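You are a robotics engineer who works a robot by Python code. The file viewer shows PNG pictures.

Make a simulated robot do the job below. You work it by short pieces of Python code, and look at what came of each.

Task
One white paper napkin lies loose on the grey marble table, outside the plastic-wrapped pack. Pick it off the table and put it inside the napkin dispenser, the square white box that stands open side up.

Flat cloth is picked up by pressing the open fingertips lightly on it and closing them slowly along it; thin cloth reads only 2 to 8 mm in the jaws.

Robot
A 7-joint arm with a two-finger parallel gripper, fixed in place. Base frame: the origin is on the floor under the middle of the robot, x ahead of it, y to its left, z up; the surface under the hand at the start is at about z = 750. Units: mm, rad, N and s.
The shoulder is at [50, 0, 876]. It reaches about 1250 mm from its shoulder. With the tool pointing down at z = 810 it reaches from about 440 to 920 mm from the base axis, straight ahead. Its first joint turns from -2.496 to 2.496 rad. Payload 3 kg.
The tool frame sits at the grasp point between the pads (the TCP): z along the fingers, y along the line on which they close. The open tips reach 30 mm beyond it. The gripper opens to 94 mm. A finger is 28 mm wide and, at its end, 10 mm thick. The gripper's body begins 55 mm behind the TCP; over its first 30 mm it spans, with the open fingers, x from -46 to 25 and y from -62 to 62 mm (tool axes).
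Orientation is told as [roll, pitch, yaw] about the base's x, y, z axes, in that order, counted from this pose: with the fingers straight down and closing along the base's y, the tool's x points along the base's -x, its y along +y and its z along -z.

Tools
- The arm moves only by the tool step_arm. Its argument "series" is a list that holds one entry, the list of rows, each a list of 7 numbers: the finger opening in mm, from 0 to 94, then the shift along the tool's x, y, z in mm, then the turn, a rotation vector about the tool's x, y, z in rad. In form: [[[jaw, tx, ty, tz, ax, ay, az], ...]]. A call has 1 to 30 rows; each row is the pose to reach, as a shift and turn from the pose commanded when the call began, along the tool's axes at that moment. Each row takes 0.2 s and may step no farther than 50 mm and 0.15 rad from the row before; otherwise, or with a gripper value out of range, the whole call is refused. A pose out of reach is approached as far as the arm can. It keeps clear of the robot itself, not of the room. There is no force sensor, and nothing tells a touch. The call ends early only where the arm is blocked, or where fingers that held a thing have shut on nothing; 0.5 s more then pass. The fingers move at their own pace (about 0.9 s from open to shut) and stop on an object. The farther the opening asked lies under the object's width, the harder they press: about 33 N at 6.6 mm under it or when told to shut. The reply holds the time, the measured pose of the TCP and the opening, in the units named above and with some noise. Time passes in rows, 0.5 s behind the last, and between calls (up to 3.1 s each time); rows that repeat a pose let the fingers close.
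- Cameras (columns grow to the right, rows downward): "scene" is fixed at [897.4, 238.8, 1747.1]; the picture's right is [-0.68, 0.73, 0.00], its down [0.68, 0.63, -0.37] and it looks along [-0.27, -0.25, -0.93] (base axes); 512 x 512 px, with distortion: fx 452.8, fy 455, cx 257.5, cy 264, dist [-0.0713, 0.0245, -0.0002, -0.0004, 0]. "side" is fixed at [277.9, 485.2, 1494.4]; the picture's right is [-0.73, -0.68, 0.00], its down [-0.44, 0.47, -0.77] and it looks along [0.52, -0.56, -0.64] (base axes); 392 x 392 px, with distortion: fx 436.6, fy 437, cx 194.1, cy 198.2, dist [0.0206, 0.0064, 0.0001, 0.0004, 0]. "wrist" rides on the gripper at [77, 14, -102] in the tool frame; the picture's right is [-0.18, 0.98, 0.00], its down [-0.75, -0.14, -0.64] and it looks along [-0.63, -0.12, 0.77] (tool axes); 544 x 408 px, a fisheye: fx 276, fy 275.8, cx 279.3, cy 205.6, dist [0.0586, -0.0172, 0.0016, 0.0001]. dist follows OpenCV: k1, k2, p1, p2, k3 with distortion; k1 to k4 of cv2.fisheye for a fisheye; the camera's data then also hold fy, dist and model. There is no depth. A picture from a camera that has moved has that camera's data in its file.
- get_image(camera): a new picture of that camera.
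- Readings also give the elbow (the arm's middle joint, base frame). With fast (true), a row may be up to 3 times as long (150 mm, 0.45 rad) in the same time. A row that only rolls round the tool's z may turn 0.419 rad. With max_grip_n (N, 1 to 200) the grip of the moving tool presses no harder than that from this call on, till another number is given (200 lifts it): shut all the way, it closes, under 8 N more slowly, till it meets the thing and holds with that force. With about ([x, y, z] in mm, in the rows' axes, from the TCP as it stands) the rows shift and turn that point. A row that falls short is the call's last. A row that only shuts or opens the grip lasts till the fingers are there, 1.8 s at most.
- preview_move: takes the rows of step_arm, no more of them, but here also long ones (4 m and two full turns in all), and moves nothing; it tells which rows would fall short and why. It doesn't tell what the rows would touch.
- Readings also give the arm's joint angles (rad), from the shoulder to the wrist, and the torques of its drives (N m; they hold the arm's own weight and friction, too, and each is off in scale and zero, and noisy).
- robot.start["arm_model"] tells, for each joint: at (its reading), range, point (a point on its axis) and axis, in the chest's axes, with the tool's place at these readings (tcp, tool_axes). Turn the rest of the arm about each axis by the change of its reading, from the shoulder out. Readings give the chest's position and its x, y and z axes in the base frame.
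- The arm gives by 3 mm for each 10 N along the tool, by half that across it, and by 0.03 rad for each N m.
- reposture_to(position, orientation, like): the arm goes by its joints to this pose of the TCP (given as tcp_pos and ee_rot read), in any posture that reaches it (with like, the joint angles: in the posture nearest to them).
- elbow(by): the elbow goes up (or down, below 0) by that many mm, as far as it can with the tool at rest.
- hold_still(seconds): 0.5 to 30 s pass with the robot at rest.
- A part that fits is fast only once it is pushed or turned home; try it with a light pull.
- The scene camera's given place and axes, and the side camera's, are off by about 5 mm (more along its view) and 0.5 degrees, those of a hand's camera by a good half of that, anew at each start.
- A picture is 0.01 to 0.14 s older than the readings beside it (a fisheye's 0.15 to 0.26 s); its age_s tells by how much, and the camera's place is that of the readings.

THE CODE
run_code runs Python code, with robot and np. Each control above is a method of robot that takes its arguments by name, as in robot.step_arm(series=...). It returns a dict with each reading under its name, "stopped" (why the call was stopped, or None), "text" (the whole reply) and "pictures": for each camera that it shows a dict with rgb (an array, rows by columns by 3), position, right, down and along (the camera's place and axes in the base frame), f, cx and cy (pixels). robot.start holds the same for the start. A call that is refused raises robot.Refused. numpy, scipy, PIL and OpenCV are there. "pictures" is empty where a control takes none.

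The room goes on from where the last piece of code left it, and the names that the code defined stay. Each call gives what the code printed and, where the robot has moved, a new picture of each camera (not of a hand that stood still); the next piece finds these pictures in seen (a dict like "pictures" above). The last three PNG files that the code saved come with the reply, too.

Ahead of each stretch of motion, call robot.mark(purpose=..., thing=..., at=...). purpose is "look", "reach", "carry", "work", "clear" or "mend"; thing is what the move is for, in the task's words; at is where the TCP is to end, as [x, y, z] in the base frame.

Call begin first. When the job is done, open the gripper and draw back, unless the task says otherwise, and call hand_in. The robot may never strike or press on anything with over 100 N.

Request:
begin()

```text
The code runs in /workdir/runs/start0.
t: 0.0
tcp_pos: [503.3, -119.3, 1100.7]
ee_rot: [-0.002, 0.0, 0.001]
width: 93.8
joint angles: [0.264, 0.042, -0.007, 0.456, 0.016, 0.398, -0.267]
joint torques: [0.34, -13.28, -0.02, -4.53, 0.06, 0.07, 0.1]
elbow: [279.8, -58.0, 1485.5]
chest position: [-1.0, -0.3, 961.5]
chest axes: [[1.0, 0.0, -0.0001], [0.0, 1.0, 0.0], [0.0001, 0.0, 1.0]]
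at 0 s; pictures: scene, wrist, side
```

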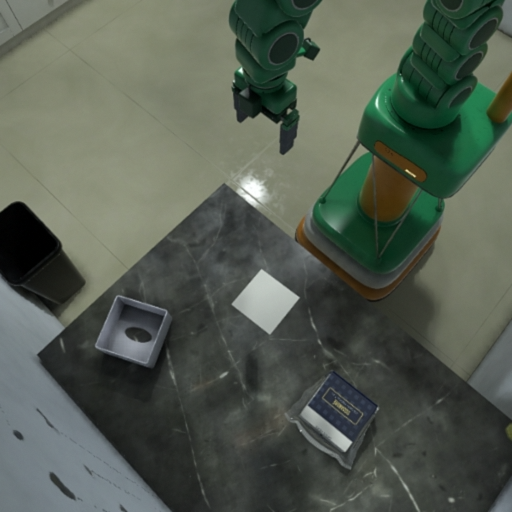

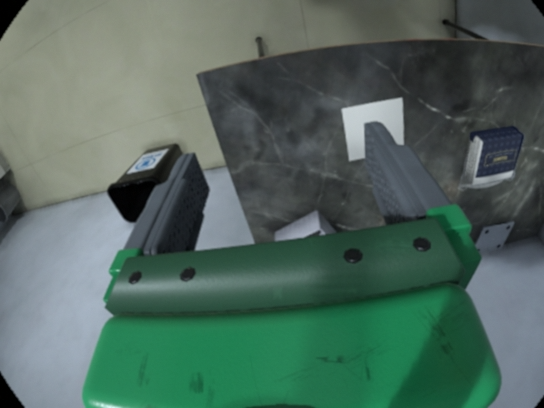

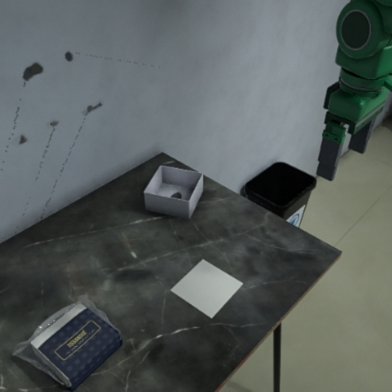

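```python
import cv2
from PIL import Image
S=robot.start
print({k:(v if k not in('pictures',) else None) for k,v in S.items()})
for k,p in S['pictures'].items():
    print(k,{a:b for a,b in p.items() if a!='rgb'})
def crop(p,x0,y0,x1,y1,s,name):
    im=p['rgb'][y0:y1,x0:x1]
    im=cv2.resize(im,None,fx=s,fy=s,interpolation=cv2.INTER_CUBIC)
    Image.fromarray(im).save(name)
crop(S['pictures']['scene'],80,250,320,380,5,'a.png')
crop(S['pictures']['side'],130,150,260,330,6,'b.png')
crop(S['pictures']['wrist'],250,70,450,260,5,'c.png')
```

```text
{'stopped': None, 'text': 't: 0.0\ntcp_pos: [503.3, -119.3, 1100.7]\nee_rot: [-0.002, 0.0, 0.001]\nwidth: 93.8\njoint angles: [0.264, 0.042, -0.007, 0.456, 0.016, 0.398, -0.267]\njoint torques: [0.34, -13.28, -0.02, -4.53, 0.06, 0.07, 0.1]\nelbow: [279.8, -58.0, 1485.5]\nchest position: [-1.0, -0.3, 961.5]\nchest axes: [[1.0, 0.0, -0.0001], [0.0, 1.0, 0.0], [0.0001, 0.0, 1.0]]', 't': 0.0, 'tcp_pos': [503.3, -119.3, 1100.7], 'ee_rot': [-0.002, 0.0, 0.001], 'width': 93.8, 'joint angles': [0.264, 0.042, -0.007, 0.456, 0.016, 0.398, -0.267], 'joint torques': [0.34, -13.28, -0.02, -4.53, 0.06, 0.07, 0.1], 'elbow': [279.8, -58.0, 1485.5], 'chest position': [-1.0, -0.3, 961.5], 'chest axes': [[1.0, 0.0, -0.0001], [0.0, 1.0, 0.0], [0.0001, 0.0, 1.0]], 'pictures': None, 'arm_model': {'at': [0.2632, 0.04241, -0.00681, 0.45501, 0.01484, 0.39794, -0.26686], 'range': [[-2.46091, 2.46091], [-0.41888, 0.64577], [-0.62832, 0.62832], [-0.29671, 0.64577], [-2.86234, 2.86234], [-0.68068, 0.68068], [-3.00197, 3.00197]], 'point': [[50.0, 0.0, -84.8], [60.0, -2.7, 163.5], [80.1, -7.6, 325.8], [281.1, -58.6, 523.4], [354.5, -78.6, 493.3], [503.6, -119.3, 335.3], [503.6, -119.3, 275.3]], 'axis': [[0.0001, 0.0, -1.0], [0.7803, 2.8967, 0.0001], [1.9156, -0.516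, -0.2533], [1.0336, 3.8638, -0.0545], [0.8971, -0.2452, -0.3676], [0.7911, 2.8938, 0.0007], [0.0007, 0.0, -1.0]], 'slides': [False, False, False, False, False, False, False], 'tcp': [503.7, -119.3, 140.3], 'tool_axes': [[-1.0, 0.0, -0.0007], [0.0, 1.0, 0.0], [0.0007, 0.0, -1.0]]}}
scene {'position': array([ 897.4,  238.8, 1747.1]), 'right': array([-0.6802,  0.7331,  0.    ]), 'down': array([ 0.6796,  0.6306, -0.3747]), 'along': array([-0.2747, -0.2549, -0.9271]), 'f': 452.8, 'cx': 257.5, 'cy': 264.0, 'fy': 455.0, 'dist': array([-0.0713,  0.0245, -0.0002, -0.0004,  0.    ]), 'model': 'radial', 'age_s': 0.098}
wrist {'position': array([ 426.7, -103.1, 1203.7]), 'right': array([ 0.1834,  0.983 , -0.0011]), 'down': array([ 0.7539, -0.14  ,  0.6419]), 'along': array([ 0.6308, -0.1187, -0.7668]), 'f': 276.0, 'cx': 279.3, 'cy': 205.6, 'fy': 275.8, 'dist': array([ 0.0586, -0.0172,  0.0016,  0.0001]), 'model': 'fisheye', 'age_s': 0.194}
side {'position': array([ 277.9,  485.2, 1494.4]), 'right': array([-0.7296, -0.6839,  0.    ]), 'down': array([-0.4402,  0.4697, -0.7652]), 'along': array([ 0.5233, -0.5583, -0.6438]), 'f': 436.6, 'cx': 194.1, 'cy': 198.2, 'fy': 437.0, 'dist': array([0.0206, 0.0064, 0.0001, 0.0004, 0.    ]), 'model': 'radial', 'age_s': 0.118}
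at 0 s; pictures: a.png, b.png, c.png
```

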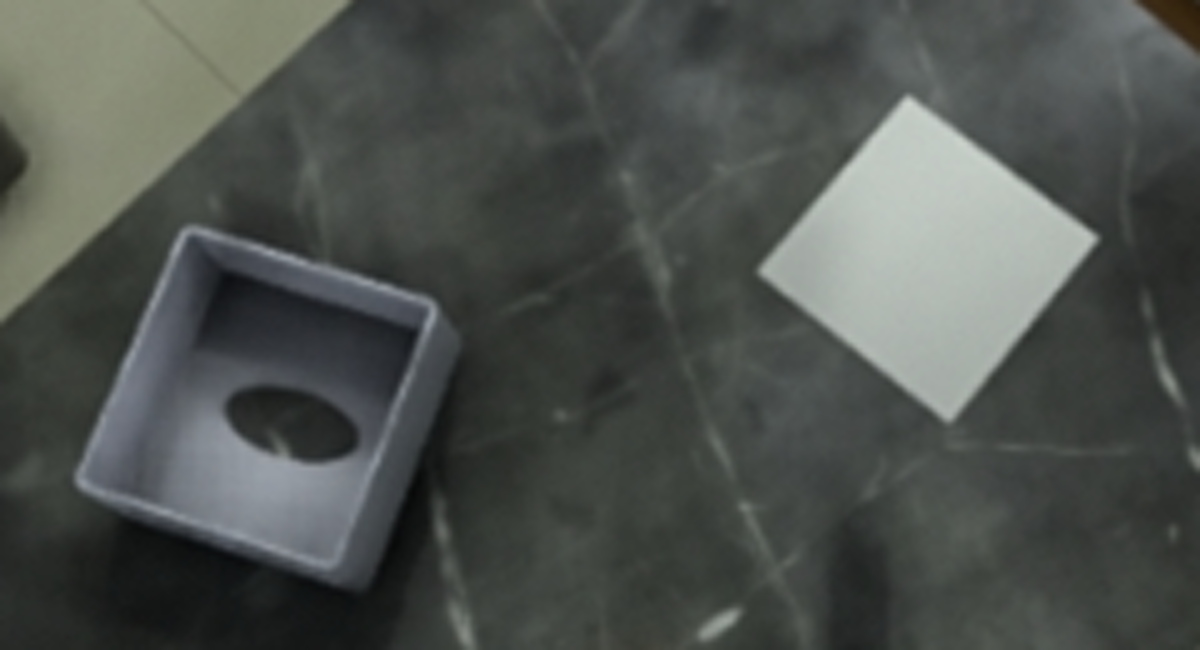

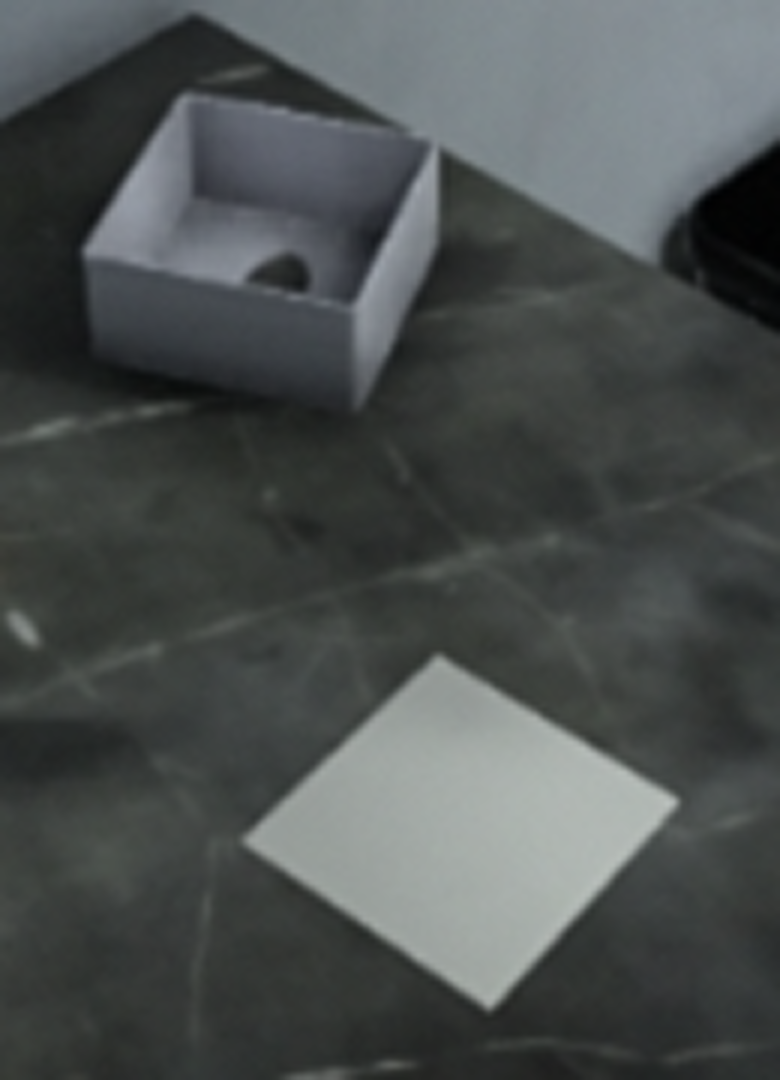

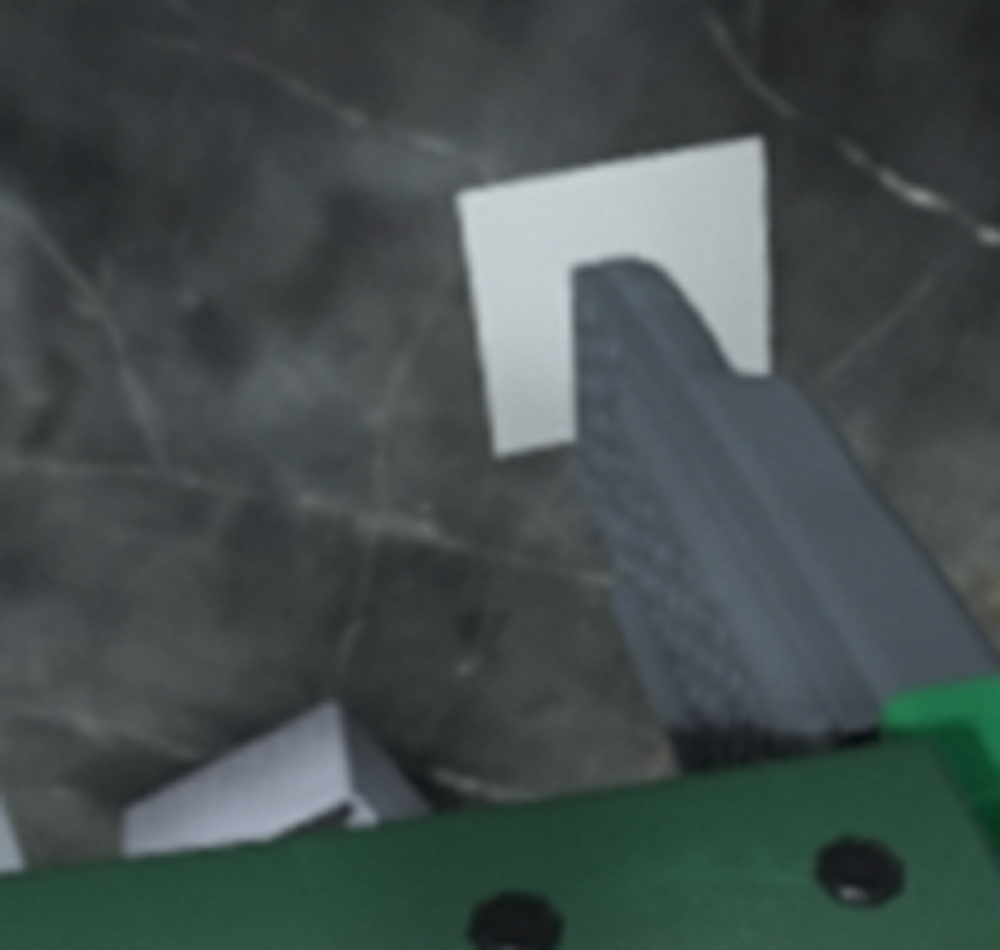

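```python
def K(p): return np.array([[p['f'],0,p['cx']],[0,p['fy'],p['cy']],[0,0,1.]])
def Rc(p): return np.array([p['right'],p['down'],p['along']]).T
def ray(p,uv):
    uv=np.array(uv,float).reshape(1,1,2)
    if p['model']=='fisheye': n=cv2.fisheye.undistortPoints(uv,K(p),np.array(p['dist']))
    else: n=cv2.undistortPoints(uv,K(p),np.array(p['dist']))
    d=Rc(p)@np.array([*n.ravel(),1]); return np.array(p['position']),d/np.linalg.norm(d)
def proj(p,X):
    X=np.array(X,float).reshape(-1,3); Y=(X-p['position'])@Rc(p)
    if p['model']=='fisheye': uv,_=cv2.fisheye.projectPoints(Y.reshape(-1,1,3),np.zeros(3),np.zeros(3),K(p),np.array(p['dist']))
    else: uv,_=cv2.projectPoints(Y,np.zeros(3),np.zeros(3),K(p),np.array(p['dist']))
    return uv.reshape(-1,2)
def onz(p,uv,z):
    o,d=ray(p,uv); return o+d*(z-o[2])/d[2]
def tri(obs):
    A=np.zeros((3,3));b=np.zeros(3);rs=[ray(p,uv) for p,uv in obs]
    for o,d in rs:
        M=np.eye(3)-np.outer(d,d);A+=M;b+=M@o
    X=np.linalg.solve(A,b)
    return X,[float(np.linalg.norm(np.cross(X-o,d))) for o,d in rs]
np.set_printoptions(precision=2,suppress=True)
P=S['pictures']
a=lambda u,v:(80+(u+.5)/5-.5,250+(v+.5)/5-.5)
b=lambda u,v:(130+(u+.5)/6-.5,150+(v+.5)/6-.5)
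c=lambda u,v:(250+(u+.5)/5-.5,70+(v+.5)/5-.5)
nap=[(a(908,93),b(682,801),c(457,193)),(a(1102,238),b(490,1013),c(764,135)),(a(949,426),b(241,842),None),(a(756,271),b(439,652),c(496,459))]
for s,d,w in nap:
    obs=[(P['scene'],s),(P['side'],d)]
    print(tri(obs), tri(obs+[(P['wrist'],w)]) if w else None)
    print('   ',onz(P['scene'],s,750),onz(P['side'],d,750),onz(P['wrist'],w,750) if w else None)
print('box')
for s,d in [(a(188,228),b(438,141)),(a(436,301),b(355,307)),(a(336,574),b(83,254)),(a(76,484),b(185,93)),(a(461,343),b(357,412)),(a(364,592),b(93,357))]:
    print(tri([(P['scene'],s),(P['side'],d)]))
print('table')
print(tri([(P['scene'],(224,183)),(P['side'],(341,251)),(P['wrist'],(197,74))]))
print(tri([(P['scene'],(37,354)),(P['side'],(162,152))]))
```

```text
(array([607.22, -18.58, 761.13]), [0.20814560636904988, 0.20814560636916357]) (array([606.61, -24.84, 751.04]), [4.244045171915006, 4.800874257214726, 4.720043224131817])
    [603.82 -21.67 750.  ] [612.28 -26.   750.  ] [604.5  -28.95 750.  ]
(array([598.84,  94.03, 761.49]), [0.2948662163940076, 0.29486621639406196]) (array([598.38,  88.38, 749.37]), [5.123600855307454, 5.195005571545507, 5.114383283668204])
    [595.52  92.61 750.  ] [603.77  87.6  750.  ] [595.47  82.99 750.  ]
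(array([709.73, 100.27, 758.58]), [0.9134675843484062, 0.9134675843485199]) None
    [708.54  99.91 750.  ] [714.48  94.87 750.  ] None
(array([717.27, -11.27, 760.79]), [0.47499353060757277, 0.47499353060750316]) (array([717.69, -17.07, 750.63]), [4.150924239192843, 4.75097862468286, 4.517561923543387])
    [715.55 -13.57 750.  ] [723.6  -19.07 750.  ] [714.9  -20.89 750.  ]
box
(array([ 882.06, -191.19,  816.34]), [0.2279754385743212, 0.22797543857436162])
(array([830.87, -86.8 , 817.48]), [0.5761189610909385, 0.5761189610906882])
(array([937.34, -34.62, 815.4 ]), [1.2631687244464196, 1.2631687244464753])
(array([ 987.75, -140.97,  816.01]), [0.4241118998050786, 0.42411189980520236])
(array([831.59, -85.96, 759.8 ]), [1.0444428559470966, 1.0444428559469523])
(array([937.03, -35.51, 759.26]), [0.35093348673270686, 0.3509334867326848])
table
(array([ 500.39, -248.77,  756.84]), [2.0711428460514507, 3.7876722158405927, 4.007715960491131])
(array([1094.62, -245.95,  756.93]), [0.48765256171342936, 0.4876525617136124])
at 0 s; pictures: none, as the robot has not moved
```

```python
from scipy.spatial.transform import Rotation as Rot, Slerp
R0=np.diag([-1.,1,-1])
def Rof(r,p,y): return Rot.from_euler('xyz',[r,p,y]).as_matrix()@R0
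cmd={'p':np.array([503.3,-119.3,1101.0]),'R':Rof(0,0,0),'w':94.}
def row(w,p,R):
    return [float(w),*map(float,cmd['R'].T@(np.array(p,float)-cmd['p'])),*map(float,Rot.from_matrix(cmd['R'].T@R).as_rotvec())]
def prev(poses):
    r=robot.preview_move(series=[[row(*q) for q in poses]]); print(r['text']); return r
def run(poses,**kw):
    r=robot.step_arm(series=[[row(*q) for q in poses]],**kw)
    w,p,R=poses[-1]; cmd.update(p=np.array(p,float),R=R,w=w)
    print(r['text']); print('stopped',r['stopped'],'cmd',cmd['p']); return r
Rn=Rof(0,0,np.radians(3.8))
for yaw in (26,-19):
  for pit in (0,-0.1):
    Rb=Rot.from_rotvec(np.array([0.12,1,0])*pit).as_matrix()@Rof(0,0,np.radians(yaw))
    print('---',yaw,pit)
    prev([(70,[656,35,850],Rn),(70,[656,35,780],Rn),(0,[656,35,900],Rn),(0,[909,-118,910],Rb),(0,[909,-118,860],Rb),(0,[909,-118,800],Rb)])
def avgpic(cam,n=6):
    ps=[robot.get_image(camera=cam)['pictures'][cam] for i in range(n)]
    p=dict(ps[-1]); p['rgbf']=np.mean([q['rgb'].astype(np.float32) for q in ps],0); p['rgb']=np.clip(p['rgbf']+.5,0,255).astype(np.uint8)
    for k in('position','right','down','along'): p[k]=np.mean([q[k] for q in ps],0)
    return p
A0={k:avgpic(k) for k in('scene','side','wrist')}
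print({k:v for k,v in A0['wrist'].items() if not k.startswith('rgb')})
crop(A0['scene'],85,285,185,375,10,'a.png')
crop(A0['side'],135,155,215,225,12,'b.png')
print(robot.get_image(camera='side')['text'])
```

```text
--- 26 0
would fall short: row 4 (row 4: joint 6 at its end (1 is at the shoulder); short by 4.0 mm and 0.0 rad; another posture of the arm reaches the last pose)
--- 26 -0.1
every row is in reach
--- -19 0
would fall short: row 4 (row 4: the arm can't take that pose from this posture; short by 5.0 mm and 0.0 rad; another posture of the arm reaches the last pose)
--- -19 -0.1
every row is in reach
{'position': array([ 426.7, -103.1, 1203.7]), 'right': array([ 0.18,  0.98, -0.  ]), 'down': array([ 0.75, -0.14,  0.64]), 'along': array([ 0.63, -0.12, -0.77]), 'f': 276.0, 'cx': 279.3, 'cy': 205.6, 'fy': 275.8, 'dist': array([ 0.06, -0.02,  0.  ,  0.  ]), 'model': 'fisheye', 'age_s': 0.194}
taken
at 0 s; pictures: scene, wrist, side, a.png, b.png
```

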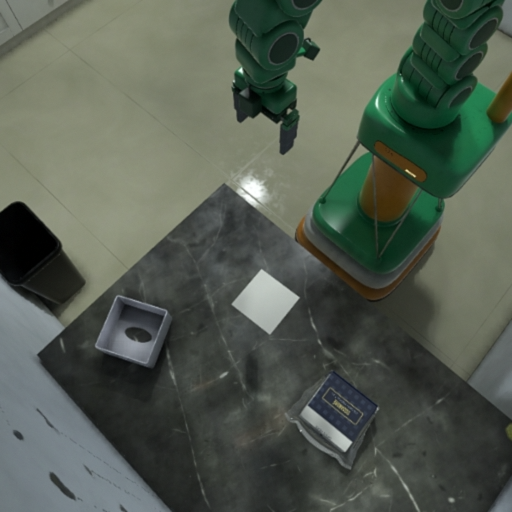

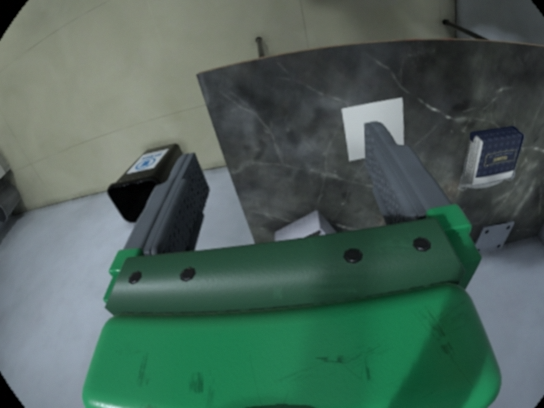

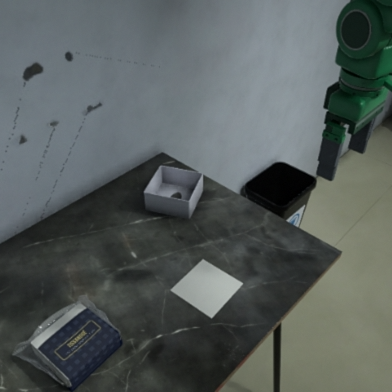

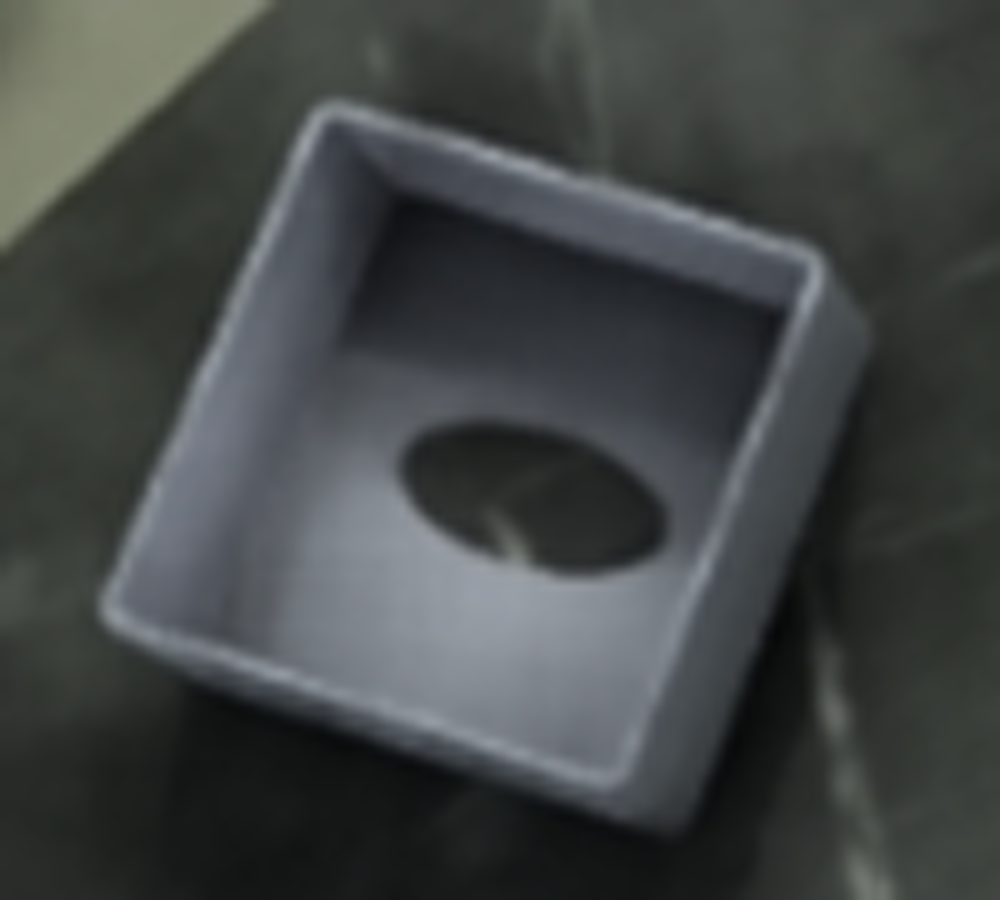

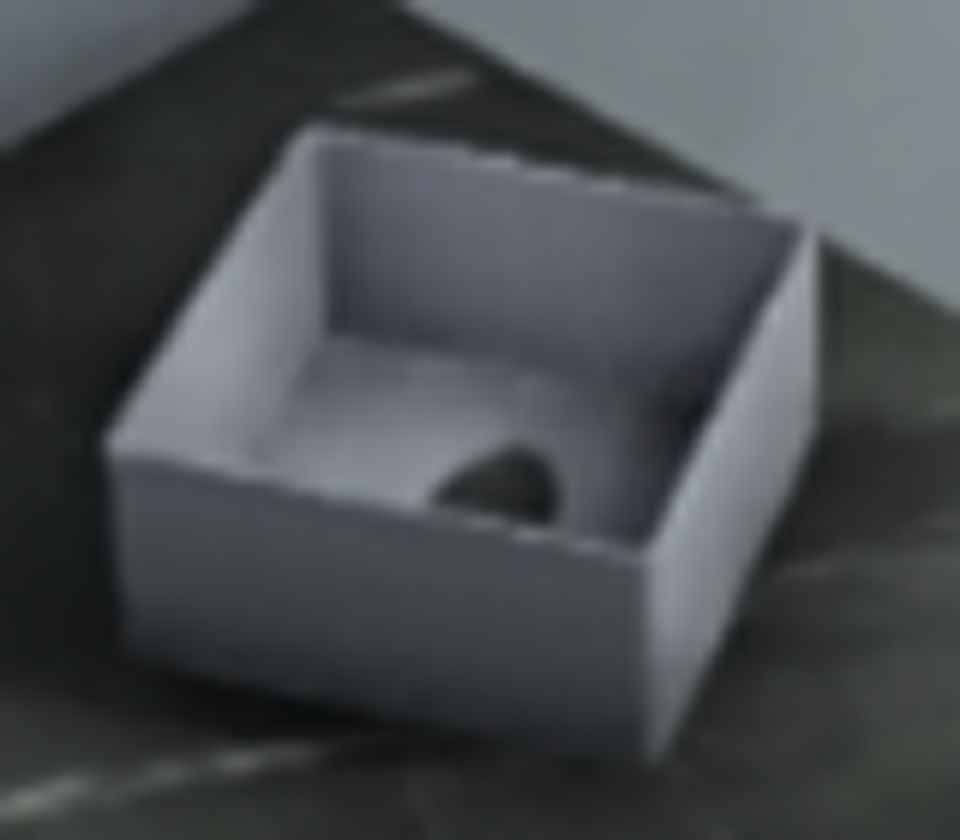

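```python
def ease(t): return t*t*(3-2*t)
def bez(pts,s):
    pts=[np.array(q,float) for q in pts]
    while len(pts)>1: pts=[(1-s)*u+s*v for u,v in zip(pts[:-1],pts[1:])]
    return pts[0]
def path(ctrl,R1,w1,n):
    sl=Slerp([0,1],Rot.from_matrix([cmd['R'],R1]));out=[]
    for i in range(1,n+1):
        s=ease(i/n)
        out.append((cmd['w']+(w1-cmd['w'])*min(1,i/5),bez([cmd['p'],*ctrl],s),sl(s).as_matrix()))
    return out
robot.mark(purpose='reach',thing='white paper napkin',at=[655,32,780])
r=run(path([[655,32,960],[655,32,835]],Rn,74,15))
A1={k:avgpic(k) for k in('scene','side','wrist')}
crop(A1['wrist'],120,20,480,280,3,'c.png')
```

```text
t: 3.3
tcp_pos: [657.3, 33.9, 835.6]
ee_rot: [-0.005, 0.001, 0.06]
width: 73.9
joint angles: [0.005, 0.241, -0.079, 0.422, 0.168, 0.244, -0.091]
joint torques: [0.3, -20.5, 1.63, -2.91, 0.11, 0.11, 0.03]
elbow: [498.5, 40.6, 1296.9]
joints allow a turn about the tool's z of: [3.316, -3.316]
chest position: [-1.0, -0.3, 961.5]
chest axes: [[1.0, 0.0, -0.0001], [0.0, 1.0, 0.0], [0.0001, 0.0, 1.0]]
stopped None cmd [655.  32. 835.]
at 3 s; pictures: scene, wrist, side, c.png
```

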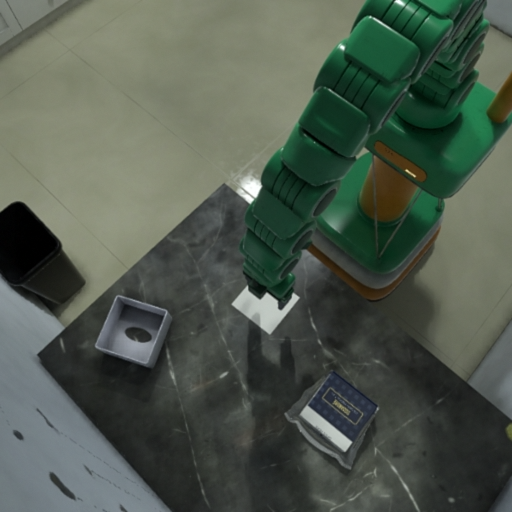

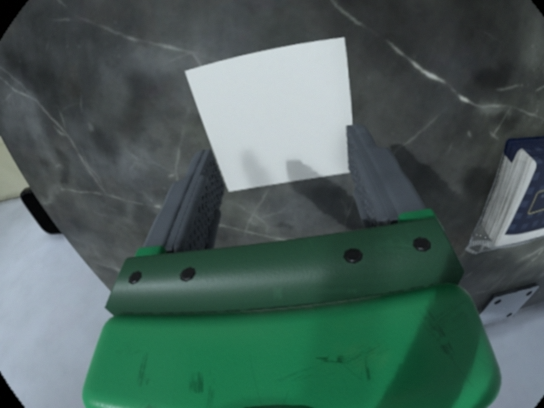

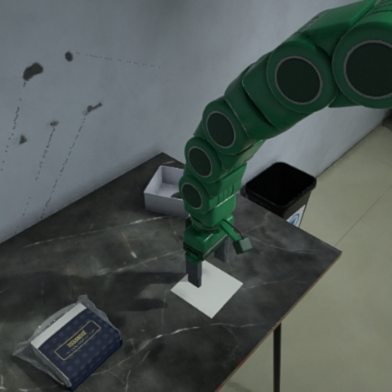

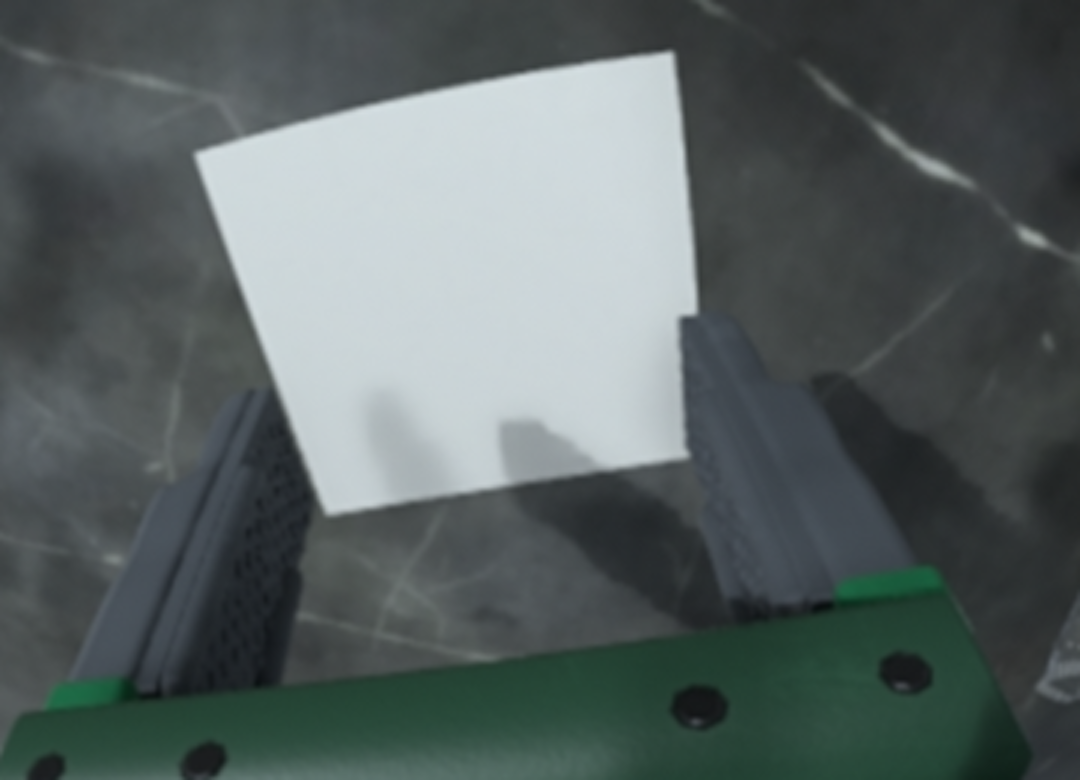

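```python
c1=lambda u,v:(120+(u+.5)/3-.5,20+(v+.5)/3-.5)
w1=[c1(193,153),c1(675,49),None,c1(328,517)]
print({k:v for k,v in A1['wrist'].items() if not k.startswith('rgb')}, r['pictures'].keys())
for (s,d,w),u in zip(nap,w1):
    if u: print(tri([(A0['wrist'],w),(A1['wrist'],u)]),onz(A1['wrist'],u,751))
from scipy.optimize import least_squares
from scipy.ndimage import map_coordinates
def edgepts(p,X0,X1,ts,half=3.0):
    g=p['rgbf'].mean(2);out=[]
    for t in ts:
        X=X0+(X1-X0)*t;uv=proj(p,[X,X+(X1-X0)*.01]);d=uv[1]-uv[0];d/=np.linalg.norm(d);n=np.array([-d[1],d[0]])
        c0=uv[0]
        for it in range(3):
            s=np.linspace(-half,half,41);q=c0+s[:,None]*n
            v=map_coordinates(g,[q[:,1],q[:,0]],order=3);dv=np.abs(np.gradient(v));ww=np.clip(dv-.4*dv.max(),0,None)
            c0=c0+n*(ww@s)/ww.sum()
        out.append(c0)
    return np.array(out)
views=[('scene',A0['scene'],[n[0] for n in nap]),('side',A0['side'],[n[1] for n in nap]),('wrist',A0['wrist'],[n[2] for n in nap]),('wrist',A1['wrist'],w1)]
E=[]
for vi,(nm,p,cs) in enumerate(views):
    C=[onz(p,u,751) if u else None for u in cs]
    if C[2] is None: C[2]=C[1]+C[3]-C[0]
    for e in range(4):
        lo,hi=.12,.88
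        if vi==2 and e==1: hi=.7
        if vi==2 and e==2: lo,hi=.8,.92
        if vi==3 and e==1: hi=.5
        if vi==3 and e==3: lo=.5
        E.append((vi,e,edgepts(p,C[e],C[(e+1)%4],np.linspace(lo,hi,8))))
def corr(p,x):
    q=dict(p);R=Rc(p);q['position']=p['position']+R@x[:3];R=R@Rot.from_rotvec(x[3:6]).as_matrix()
    q['right'],q['down'],q['along']=R.T;return q
off={'scene':0,'side':6,'wrist':12}
def sq(cx,cy,z,yaw,a,b):
    R=Rot.from_euler('z',yaw).as_matrix()
    return np.array([[-a,-b,0],[-a,b,0],[a,b,0],[a,-b,0]])/2@R.T+[cx,cy,z]
a2=lambda u,v:(85+(u+.5)/10-.5,285+(v+.5)/10-.5)
b2=lambda u,v:(135+(u+.5)/12-.5,155+(v+.5)/12-.5)
rimS=[a2(325,104),a2(817,253),a2(618,786),a2(104,612)]
rimD=[b2(815,218),b2(648,552),b2(108,443),b2(310,128)]
def res(x):
    o=[]
    C=sq(*x[18:24]);cams=[corr(p,x[off[nm]:off[nm]+6]) for nm,p,_ in views]
    for vi,e,pts in E:
        p=cams[vi];n=np.cross(C[e]-p['position'],C[(e+1)%4]-p['position']);n/=np.linalg.norm(n)
        o+=[ray(p,u)[1]@n*p['f']/0.7 for u in pts]
    B=sq(x[24],x[25],x[26],x[27],x[28],x[28])
    o+=list((proj(cams[0],B)-rimS).ravel()/.5)+list((proj(cams[1],B)-rimD).ravel()/.5)
    for nm,k in off.items():
        f=.55 if nm=='wrist' else 1
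        o+=list(x[k:k+3]/(np.array([3,3,5])*f))+list(x[k+3:k+6]/(.006*f))
    return np.array(o)
x0=np.r_[np.zeros(18),655,32,751,.066,110,110,909,-116,808,.455,116]
sol=least_squares(res,x0,x_scale=np.r_[[1,1,1,.002,.002,.002]*3,1,1,1,.01,1,1,1,1,1,.01,1]);X=sol.x
np.set_printoptions(precision=3,suppress=True)
print(X[:18].reshape(3,6),X[18:24],X[24:],sol.cost,np.sqrt(np.diag(np.linalg.inv(sol.jac.T@sol.jac)))[18:],sep='\n')
```

```text
{'position': array([578.4,  44.3, 938.3]), 'right': array([ 0.12,  0.99, -0.  ]), 'down': array([ 0.76, -0.09,  0.64]), 'along': array([ 0.64, -0.08, -0.77]), 'f': 276.0, 'cx': 279.3, 'cy': 205.6, 'fy': 275.8, 'dist': array([ 0.06, -0.02,  0.  ,  0.  ]), 'model': 'fisheye', 'age_s': 0.188} dict_keys([])
(array([608.29, -28.03, 742.54]), [0.8770674614687061, 0.8770674614688169]) [607.78 -25.32 751.  ]
(array([599.67,  85.84, 740.62]), [1.221998254246313, 1.221998254246445]) [599.25  82.73 751.  ]
(array([719.53, -19.58, 742.82]), [0.05605056437262379, 0.05605056437252861]) [713.69 -16.91 751.  ]
[[-1.677  0.264  2.309 -0.001 -0.007  0.001]
 [ 0.846  1.336 -1.554 -0.003  0.003 -0.   ]
 [ 0.451  0.524 -0.509 -0.003 -0.004  0.001]]
[661.584  31.272 741.195   0.072 111.988 114.167]
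[ 916.491 -125.666  800.155    0.452  118.424]
5.403516598108055
[2.057 1.638 2.601 0.004 0.552 0.565 2.771 2.429 3.285 0.007 0.861]
at 3 s; pictures: none, as the robot has not moved
```

```python
def ortho(p,x0,x1,y0,y1,z,res=1.):
    xs=np.arange(x0,x1,res);ys=np.arange(y0,y1,res);Y,Xg=np.meshgrid(ys,xs)
    uv=proj(p,np.c_[Xg.ravel(),Y.ravel(),np.full(Xg.size,z)]).reshape(*Xg.shape,2).astype(np.float32)
    return cv2.remap(p.get('rgbf',p['rgb']).astype(np.float32),uv[...,0],uv[...,1],cv2.INTER_CUBIC)
cams=[corr(p,X[off[nm]:off[nm]+6]) for nm,p,_ in views]
Z=741.2
O=[ortho(p,480,900,-270,250,Z) for p in cams]
Image.fromarray(np.clip(np.vstack([np.hstack(O[:2]),np.hstack(O[2:])])*1.6,0,255).astype(np.uint8)).save('a.png')
def hp(o,s): g=o.mean(2); return cv2.GaussianBlur(g,(0,0),s)-cv2.GaussianBlur(g,(0,0),7)
H=[hp(o,s) for o,s in zip(O,(1,1,1.5,2.2))]
feats=[]
for i in range(30,400,28):
  for j in range(30,500,28):
    h=18;T=H[2][i-h:i+h+1,j-h:j+h+1];xy=np.array([480+i,-270+j])
    if abs(xy[0]-661)<90 and abs(xy[1]-31)<90: continue
    ob={2:proj(cams[2],[*xy,Z])[0]};sh={}
    for v in (0,1,3):
        m=cv2.matchTemplate(H[v][i-h-6:i+h+7,j-h-6:j+h+7],T,cv2.TM_CCOEFF_NORMED)
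        k,l=np.unravel_index(m.argmax(),m.shape)
        if m.max()>.85 and 0<k<m.shape[0]-1 and 0<l<m.shape[1]-1:
            dk=k-6+.5*(m[k-1,l]-m[k+1,l])/(m[k-1,l]-2*m[k,l]+m[k+1,l]);dl=l-6+.5*(m[k,l-1]-m[k,l+1])/(m[k,l-1]-2*m[k,l]+m[k,l+1])
            ob[v]=proj(cams[v],[xy[0]+dk,xy[1]+dl,Z])[0];sh[v]=(round(float(dk),1),round(float(dl),1))
    if len(ob)>1 and xy[0]>530 and xy[1]>-225: feats.append((xy,ob));print(xy,sh)
```

```text
[ 538 -212] {1: (-0.8, 0.6)}
[ 538 -184] {1: (-1.1, 0.3)}
[ 538 -156] {1: (-0.6, 0.1)}
[ 538 -128] {1: (-0.5, -0.5)}
[ 538 -100] {1: (-0.5, -0.5)}
[538 -72] {1: (-0.6, -0.2)}
[538 -44] {1: (-0.4, -0.1)}
[538 -16] {1: (-0.2, -0.1)}
[538  12] {1: (-0.3, -0.1)}
[538  40] {0: (0.0, 0.0), 1: (-0.1, 0.2)}
[538  68] {1: (0.2, -0.2)}
[538  96] {0: (-0.3, 0.1), 1: (-0.2, -0.1)}
[538 124] {0: (-0.6, 0.2), 1: (-0.2, 0.1)}
[538 152] {0: (-0.4, 0.1), 1: (-0.0, -0.1)}
[538 180] {0: (-0.2, 0.4), 1: (0.2, 0.2)}
[538 208] {0: (-0.1, 1.1)}
[ 566 -212] {0: (-0.2, 0.0), 1: (-0.8, 0.5)}
[ 566 -184] {0: (0.3, -0.3), 1: (-1.2, 0.4), 3: (-0.0, -0.4)}
[ 566 -156] {1: (-0.6, 0.1), 3: (-0.9, -1.1)}
[ 566 -128] {1: (-0.6, 0.1), 3: (-0.7, -1.1)}
[ 566 -100] {1: (-0.7, -0.2), 3: (-0.1, -0.4)}
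[566 -72] {0: (0.2, -0.2), 1: (-0.5, 0.3)}
[566 -44] {1: (-0.5, 0.2)}
[566 -16] {1: (-0.4, -0.1)}
[566  12] {1: (-0.2, -0.1)}
[566  40] {1: (-0.1, 0.0)}
[566  68] {0: (-0.4, 0.0), 1: (-0.1, 0.0)}
[566  96] {0: (-0.2, -0.1), 1: (0.1, -0.2)}
[566 124] {0: (0.0, 0.4), 1: (0.0, 0.2)}
[566 152] {0: (-0.2, 0.3), 1: (0.2, 0.1)}
[566 180] {0: (-0.1, 0.6), 1: (0.3, 0.4)}
[566 208] {0: (0.1, 0.9), 1: (0.5, 0.0)}
[ 594 -212] {0: (-0.5, -0.2), 1: (-1.0, 0.6)}
[ 594 -184] {0: (-0.2, -0.1), 1: (-1.4, 0.4), 3: (-0.7, -1.2)}
[ 594 -156] {0: (-0.6, -1.2), 1: (-1.2, 0.4), 3: (-0.7, -1.2)}
[ 594 -128] {1: (-0.7, 0.2), 3: (-0.7, -0.9)}
[ 594 -100] {0: (0.6, -0.9), 1: (-0.6, 0.1), 3: (-0.6, -0.7)}
[594 -72] {0: (-0.7, -0.8), 1: (-0.5, 0.2), 3: (-0.9, -0.6)}
[594 124] {0: (-0.1, 0.2), 1: (0.2, -0.1)}
[594 152] {0: (0.4, 0.4), 1: (0.5, 0.1)}
[594 180] {0: (0.1, 0.9), 1: (0.3, 0.4)}
[594 208] {0: (0.2, 0.9), 1: (0.6, 0.7)}
[ 622 -212] {0: (-1.0, 0.3), 1: (-1.1, 0.5), 3: (-0.9, -1.4)}
[ 622 -184] {0: (-1.1, -0.8), 1: (-1.2, 0.3), 3: (-0.5, -1.3)}
[ 622 -156] {0: (-0.7, -0.9), 1: (-1.1, 0.2), 3: (-0.5, -1.3)}
[ 622 -128] {0: (-0.0, -0.3), 1: (-0.6, 0.2), 3: (-0.6, -0.8)}
[ 622 -100] {0: (-0.3, -0.3), 1: (-0.3, 0.1), 3: (-0.4, -0.8)}
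[622 -72] {0: (0.4, -1.0), 1: (-0.5, -0.0), 3: (-0.4, -0.6)}
[622 124] {0: (-0.2, 0.4), 1: (0.1, 0.1), 3: (-0.1, 0.3)}
[622 152] {0: (0.1, 0.2), 1: (0.9, 1.1), 3: (0.0, 0.1)}
[622 180] {0: (0.5, 1.0), 1: (1.0, 0.5), 3: (0.2, 0.3)}
[622 208] {0: (0.7, 0.9), 1: (1.1, 0.4), 3: (0.3, 0.8)}
[ 650 -212] {0: (-0.0, -0.1), 1: (-0.9, 0.6), 3: (-0.6, -1.5)}
[ 650 -184] {0: (0.0, -0.2), 1: (-1.0, 0.4), 3: (-0.5, -1.2)}
[ 650 -156] {0: (0.1, -0.3), 1: (-1.0, 0.3), 3: (-0.4, -1.0)}
[ 650 -128] {0: (-0.2, -0.0), 1: (-0.6, 0.2), 3: (-0.5, -1.0)}
[ 650 -100] {0: (-0.1, 0.0), 1: (-0.4, 0.1), 3: (-0.3, -0.8)}
[650 -72] {0: (0.6, -0.5), 1: (-0.3, 0.0), 3: (-0.1, -0.7)}
[650 124] {0: (0.2, 0.9), 1: (0.2, 0.7), 3: (0.1, 0.2)}
[650 152] {0: (0.1, 0.8), 1: (-0.1, 0.4), 3: (-0.1, 0.4)}
[650 180] {0: (0.6, 1.3), 1: (0.9, 0.6), 3: (0.2, 0.1)}
[650 208] {0: (0.7, 1.2), 1: (1.0, 0.7), 3: (0.5, 0.4)}
[ 678 -212] {0: (-0.1, -0.3), 1: (-1.0, 0.6), 3: (-0.3, -1.7)}
[ 678 -184] {0: (-0.1, -0.4), 1: (-0.8, 0.5), 3: (-0.5, -1.1)}
[ 678 -156] {0: (0.4, -0.2), 1: (-1.2, 0.3), 3: (-0.2, -1.1)}
[ 678 -128] {0: (-0.3, 0.0), 1: (-0.6, 0.3), 3: (-0.2, -0.9)}
[ 678 -100] {0: (0.0, -0.5), 1: (-0.4, 0.0), 3: (-0.3, -0.9)}
[678 -72] {0: (0.3, -0.2), 1: (-0.2, -0.0), 3: (0.2, -0.6)}
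[678 124] {0: (1.1, 0.9), 1: (0.7, 0.6)}
[678 152] {0: (0.7, 0.7), 1: (1.0, 0.2)}
[678 180] {0: (0.6, 1.4), 1: (0.9, 0.7), 3: (0.5, 0.6)}
[678 208] {0: (0.6, 1.6), 1: (0.9, 1.1), 3: (0.4, 0.7)}
[ 706 -212] {0: (-0.2, -0.5), 1: (-1.0, 0.5), 3: (-0.4, -1.7)}
[ 706 -184] {0: (0.0, -0.3), 1: (-1.1, 0.5), 3: (-0.2, -1.1)}
[ 706 -156] {0: (0.2, -0.6), 1: (-0.8, 0.2), 3: (-0.1, -1.1)}
[ 706 -128] {0: (0.5, 0.1), 1: (-0.3, 0.8), 3: (-0.2, -0.8)}
[ 706 -100] {0: (0.2, -0.4), 1: (-0.4, 0.2), 3: (-1.1, -1.6)}
[706 -72] {0: (0.2, -0.3), 1: (-0.2, 0.1)}
[706 152] {0: (0.7, 0.5), 1: (0.8, 0.1)}
[706 180] {0: (1.0, 1.1), 1: (1.1, 0.7)}
[706 208] {0: (0.8, 1.4), 1: (0.7, 0.7)}
[ 734 -212] {0: (0.0, -0.1), 1: (-1.1, 0.5), 3: (-0.2, -1.7)}
[ 734 -184] {0: (0.0, -0.4), 1: (-1.1, 0.5), 3: (-0.2, -1.3)}
[ 734 -156] {0: (0.4, -0.1), 1: (-0.7, 0.3), 3: (0.0, -1.2)}
[ 734 -128] {0: (0.3, -0.3), 1: (-0.5, 0.0), 3: (-0.1, -1.2)}
[ 734 -100] {0: (0.5, -0.5), 1: (-0.5, 0.2)}
[734 -72] {0: (0.5, -0.3), 1: (-0.0, 0.1)}
[734 152] {0: (0.9, 0.4), 1: (0.9, -0.1)}
[734 180] {0: (1.2, 1.1), 1: (1.3, 0.6)}
[734 208] {0: (0.7, 0.5)}
[ 762 -212] {0: (0.2, -0.4), 1: (-1.0, 0.6), 3: (-0.2, -1.8)}
[ 762 -184] {0: (0.4, -0.3), 1: (-0.9, 0.4), 3: (0.1, -1.6)}
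[ 762 -156] {0: (0.1, -0.1), 1: (-0.8, 0.4), 3: (-0.5, -2.0)}
[ 762 -128] {0: (0.3, -0.4), 1: (-0.5, 0.2)}
[ 762 -100] {0: (0.7, -0.1), 1: (-0.4, 0.2)}
[762 -72] {0: (0.2, -0.1), 1: (-0.2, 0.3)}
[762 -44] {0: (0.6, 0.4), 1: (-0.0, 0.0)}
[762 -16] {0: (0.8, 0.1), 1: (0.1, 0.1), 3: (1.0, 0.8)}
[762 180] {0: (1.0, 1.3), 1: (1.1, 0.8)}
[ 790 -212] {0: (0.4, -0.1), 1: (-0.9, 0.4), 3: (-0.0, -2.1)}
[ 790 -184] {0: (0.7, -0.2), 1: (-0.9, 0.5)}
[ 790 -156] {0: (0.2, 0.0), 1: (-0.7, 0.5)}
[ 790 -128] {0: (1.0, -0.5), 1: (-0.2, 0.4)}
[ 790 -100] {0: (0.8, -0.1), 1: (-1.0, 0.8)}
[790 -72] {0: (0.4, 0.1), 1: (-0.1, 0.3)}
[790 -44] {0: (0.8, 0.1), 1: (0.2, 0.2)}
[790 -16] {0: (0.7, -0.1), 1: (0.1, -0.0)}
[790 208] {0: (2.2, 0.9)}
[ 818 -212] {0: (0.7, 0.1), 1: (-0.9, 0.7)}
[ 818 -184] {0: (0.9, -0.4), 1: (-0.9, 0.4)}
[ 818 -156] {1: (-1.0, -0.0)}
[ 818 -128] {1: (0.5, 0.7)}
[ 818 -100] {1: (0.7, -0.1)}
[818 -72] {0: (1.4, -0.6), 1: (-0.2, 0.1)}
[818 -44] {0: (1.0, 0.2), 1: (0.1, 0.3)}
[818 -16] {0: (0.6, -0.1), 1: (-0.0, 0.0)}
[ 846 -212] {1: (-1.2, 0.7)}
[ 846 -184] {1: (-0.9, 0.3)}
[ 846 -156] {1: (-0.2, -0.1)}
[ 846 -128] {1: (1.0, -3.9)}
[846 -44] {0: (0.6, -0.0), 1: (-0.2, 0.1)}
[846 -16] {0: (1.5, 0.2), 1: (0.7, 0.1)}
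[846  12] {0: (2.2, 0.9), 1: (1.4, 0.7)}
[ 874 -212] {1: (0.1, -1.9)}
[ 874 -184] {1: (0.1, -1.8)}
[874 -44] {0: (3.0, 0.7), 1: (2.0, 1.6)}
[874 -16] {0: (1.4, 0.2), 1: (0.6, 0.2)}
[874  12] {0: (1.6, 0.1), 1: (0.8, -0.0)}
at 3 s; pictures: a.png
```

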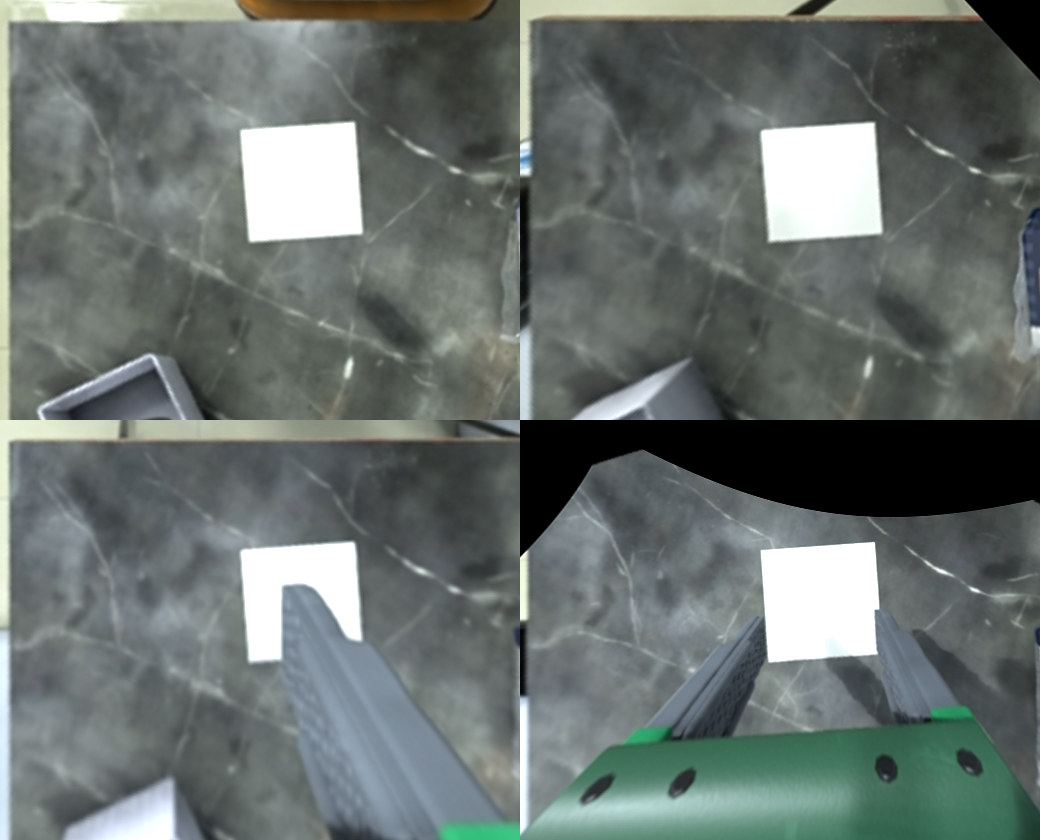

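```python
def onzN(p,uv,z):
    uv=np.array(uv,float).reshape(-1,1,2)
    n=(cv2.fisheye.undistortPoints if p['model']=='fisheye' else cv2.undistortPoints)(uv,K(p),np.array(p['dist'])).reshape(-1,2)
    d=np.c_[n,np.ones(len(n))]@Rc(p).T;o=p['position'];return o+d*((z-o[2])/d[:,2])[:,None]
F={v:(np.array([ob[2] for xy,ob in feats if v in ob and xy[0]<800]),np.array([ob[v] for xy,ob in feats if v in ob and xy[0]<800])) for v in (0,1,3)}
def getcams(x):
    cams=[corr(p,x[off[nm]:off[nm]+6]) for nm,p,_ in views]
    cams[2]=corr(cams[2],x[29:35]);return cams
def res2(x):
    o=[];C=sq(*x[18:24]);cams=getcams(x)
    for vi,e,pts in E:
        p=cams[vi];n=np.cross(C[e]-p['position'],C[(e+1)%4]-p['position']);n/=np.linalg.norm(n)
        o+=[ray(p,u)[1]@n*p['f']/1.5 for u in pts]
    for v,(u2,uv) in F.items(): o+=list((onzN(cams[2],u2,x[20]-1)-onzN(cams[v],uv,x[20]-1))[:,:2].ravel()/.4)
    B=sq(x[24],x[25],x[26],x[27],x[28],x[28])
    o+=list((proj(cams[0],B)-rimS).ravel()/.5)+list((proj(cams[1],B)-rimD).ravel()/.5)
    for nm,k in off.items():
        f=.55 if nm=='wrist' else 1
        o+=list(x[k:k+3]/(np.array([3,3,5])*f))+list(x[k+3:k+6]/(.006*f))
    o+=list(x[29:32]/1.)+list(x[32:35]/.003)
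    return np.array(o)
sol=least_squares(res2,np.r_[X[:29],np.zeros(6)],x_scale=np.r_[[1,1,1,.002,.002,.002]*3,1,1,1,.01,1,1,1,1,1,.01,1,1,1,1,.002,.002,.002]);X=sol.x
print(X[:18].reshape(3,6),X[18:24],X[24:29],X[29:],sol.cost,np.sqrt(np.diag(np.linalg.inv(sol.jac.T@sol.jac)))[18:],sep='\n')
cams=getcams(X)
def toolpts(r,pts): return np.array(pts,float)@Rof(*r['ee_rot']).T+r['tcp_pos']
def overlay(p,pts,x0,y0,x1,y1,s,gain=1.):
    im=cv2.resize(np.clip(p['rgb'][y0:y1,x0:x1]*gain,0,255).astype(np.uint8),None,fx=s,fy=s,interpolation=cv2.INTER_CUBIC)
    for u,v in proj(p,pts): cv2.circle(im,(int((u-x0+.5)*s),int((v-y0+.5)*s)),3,(255,0,0),-1)
    return im
tp=toolpts(r,[[sx*14,sy*y,30] for sx in(-1,1) for sy in(-1,1) for y in (37,47)])
Image.fromarray(overlay(cams[3],tp,170,100,400,200,5)).save('a.png')
Image.fromarray(overlay(corr(A1['side'],X[6:12]),tp,165,225,255,320,10)).save('b.png')
```

```text
[[ 0.731 -1.026  5.426 -0.002 -0.01   0.001]
 [ 0.516  4.352  0.575  0.001  0.003 -0.002]
 [-0.299  2.056 -0.614 -0.003 -0.001  0.001]]
[661.869  31.155 744.129   0.073 111.116 113.261]
[ 915.661 -124.664  803.5      0.452  117.885]
[-1.358 -1.261  0.259 -0.002  0.001  0.002]
106.52333114105096
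[1.708 1.451 2.055 0.008 0.637 0.597 2.087 1.817 2.265 0.006 0.704 0.599
 0.504 0.751 0.001 0.001 0.   ]
at 3 s; pictures: a.png, b.png
```

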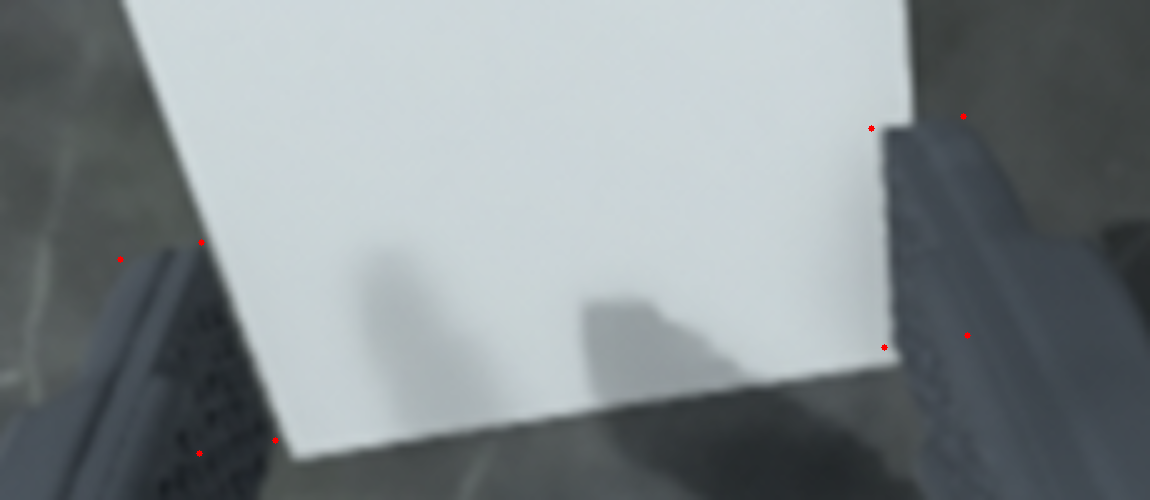

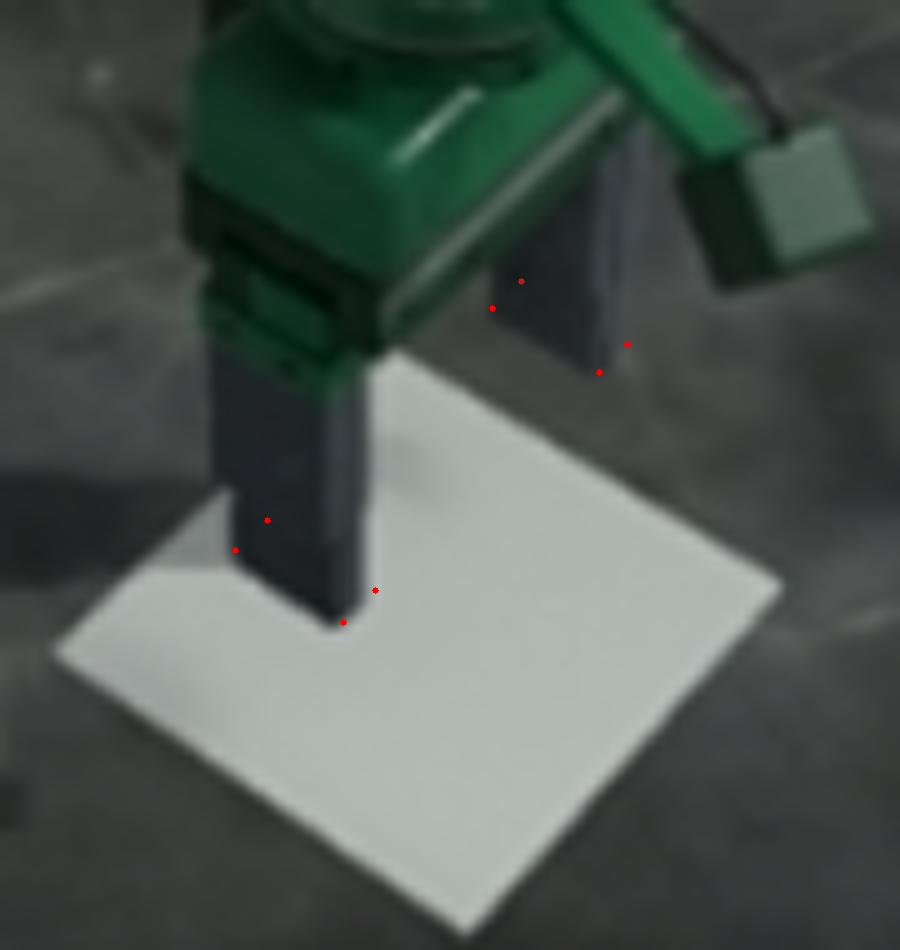

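```python
Rn=Rof(0.002,0,0.075)
robot.mark(purpose='reach',thing='white paper napkin',at=[660.5,30,773])
r=run(path([[660.5,30,790],[660.5,30,773]],Rn,74,8))
A2={k:avgpic(k) for k in('scene','side','wrist')}
crop(A2['wrist'],120,20,480,280,3,'c.png')
crop(A2['side'],160,235,255,325,10,'b.png')
```

```text
t: 5.0
tcp_pos: [663.2, 29.5, 781.5]
ee_rot: [0.0, -0.002, 0.071]
width: 73.9
joint angles: [0.009, 0.274, -0.068, 0.422, 0.159, 0.209, -0.108]
joint torques: [2.59, 17.63, 1.09, 17.75, -0.4, -0.4, -0.03]
elbow: [522.5, 33.2, 1251.7]
joints allow a turn about the tool's z of: [3.316, -3.316]
chest position: [-1.2, -0.3, 961.5]
chest axes: [[1.0, 0.0, 0.0001], [0.0, 1.0, 0.0], [-0.0001, 0.0, 1.0]]
stopped None cmd [660.5  30.  773. ]
at 5 s; pictures: scene, wrist, side, c.png, b.png
```

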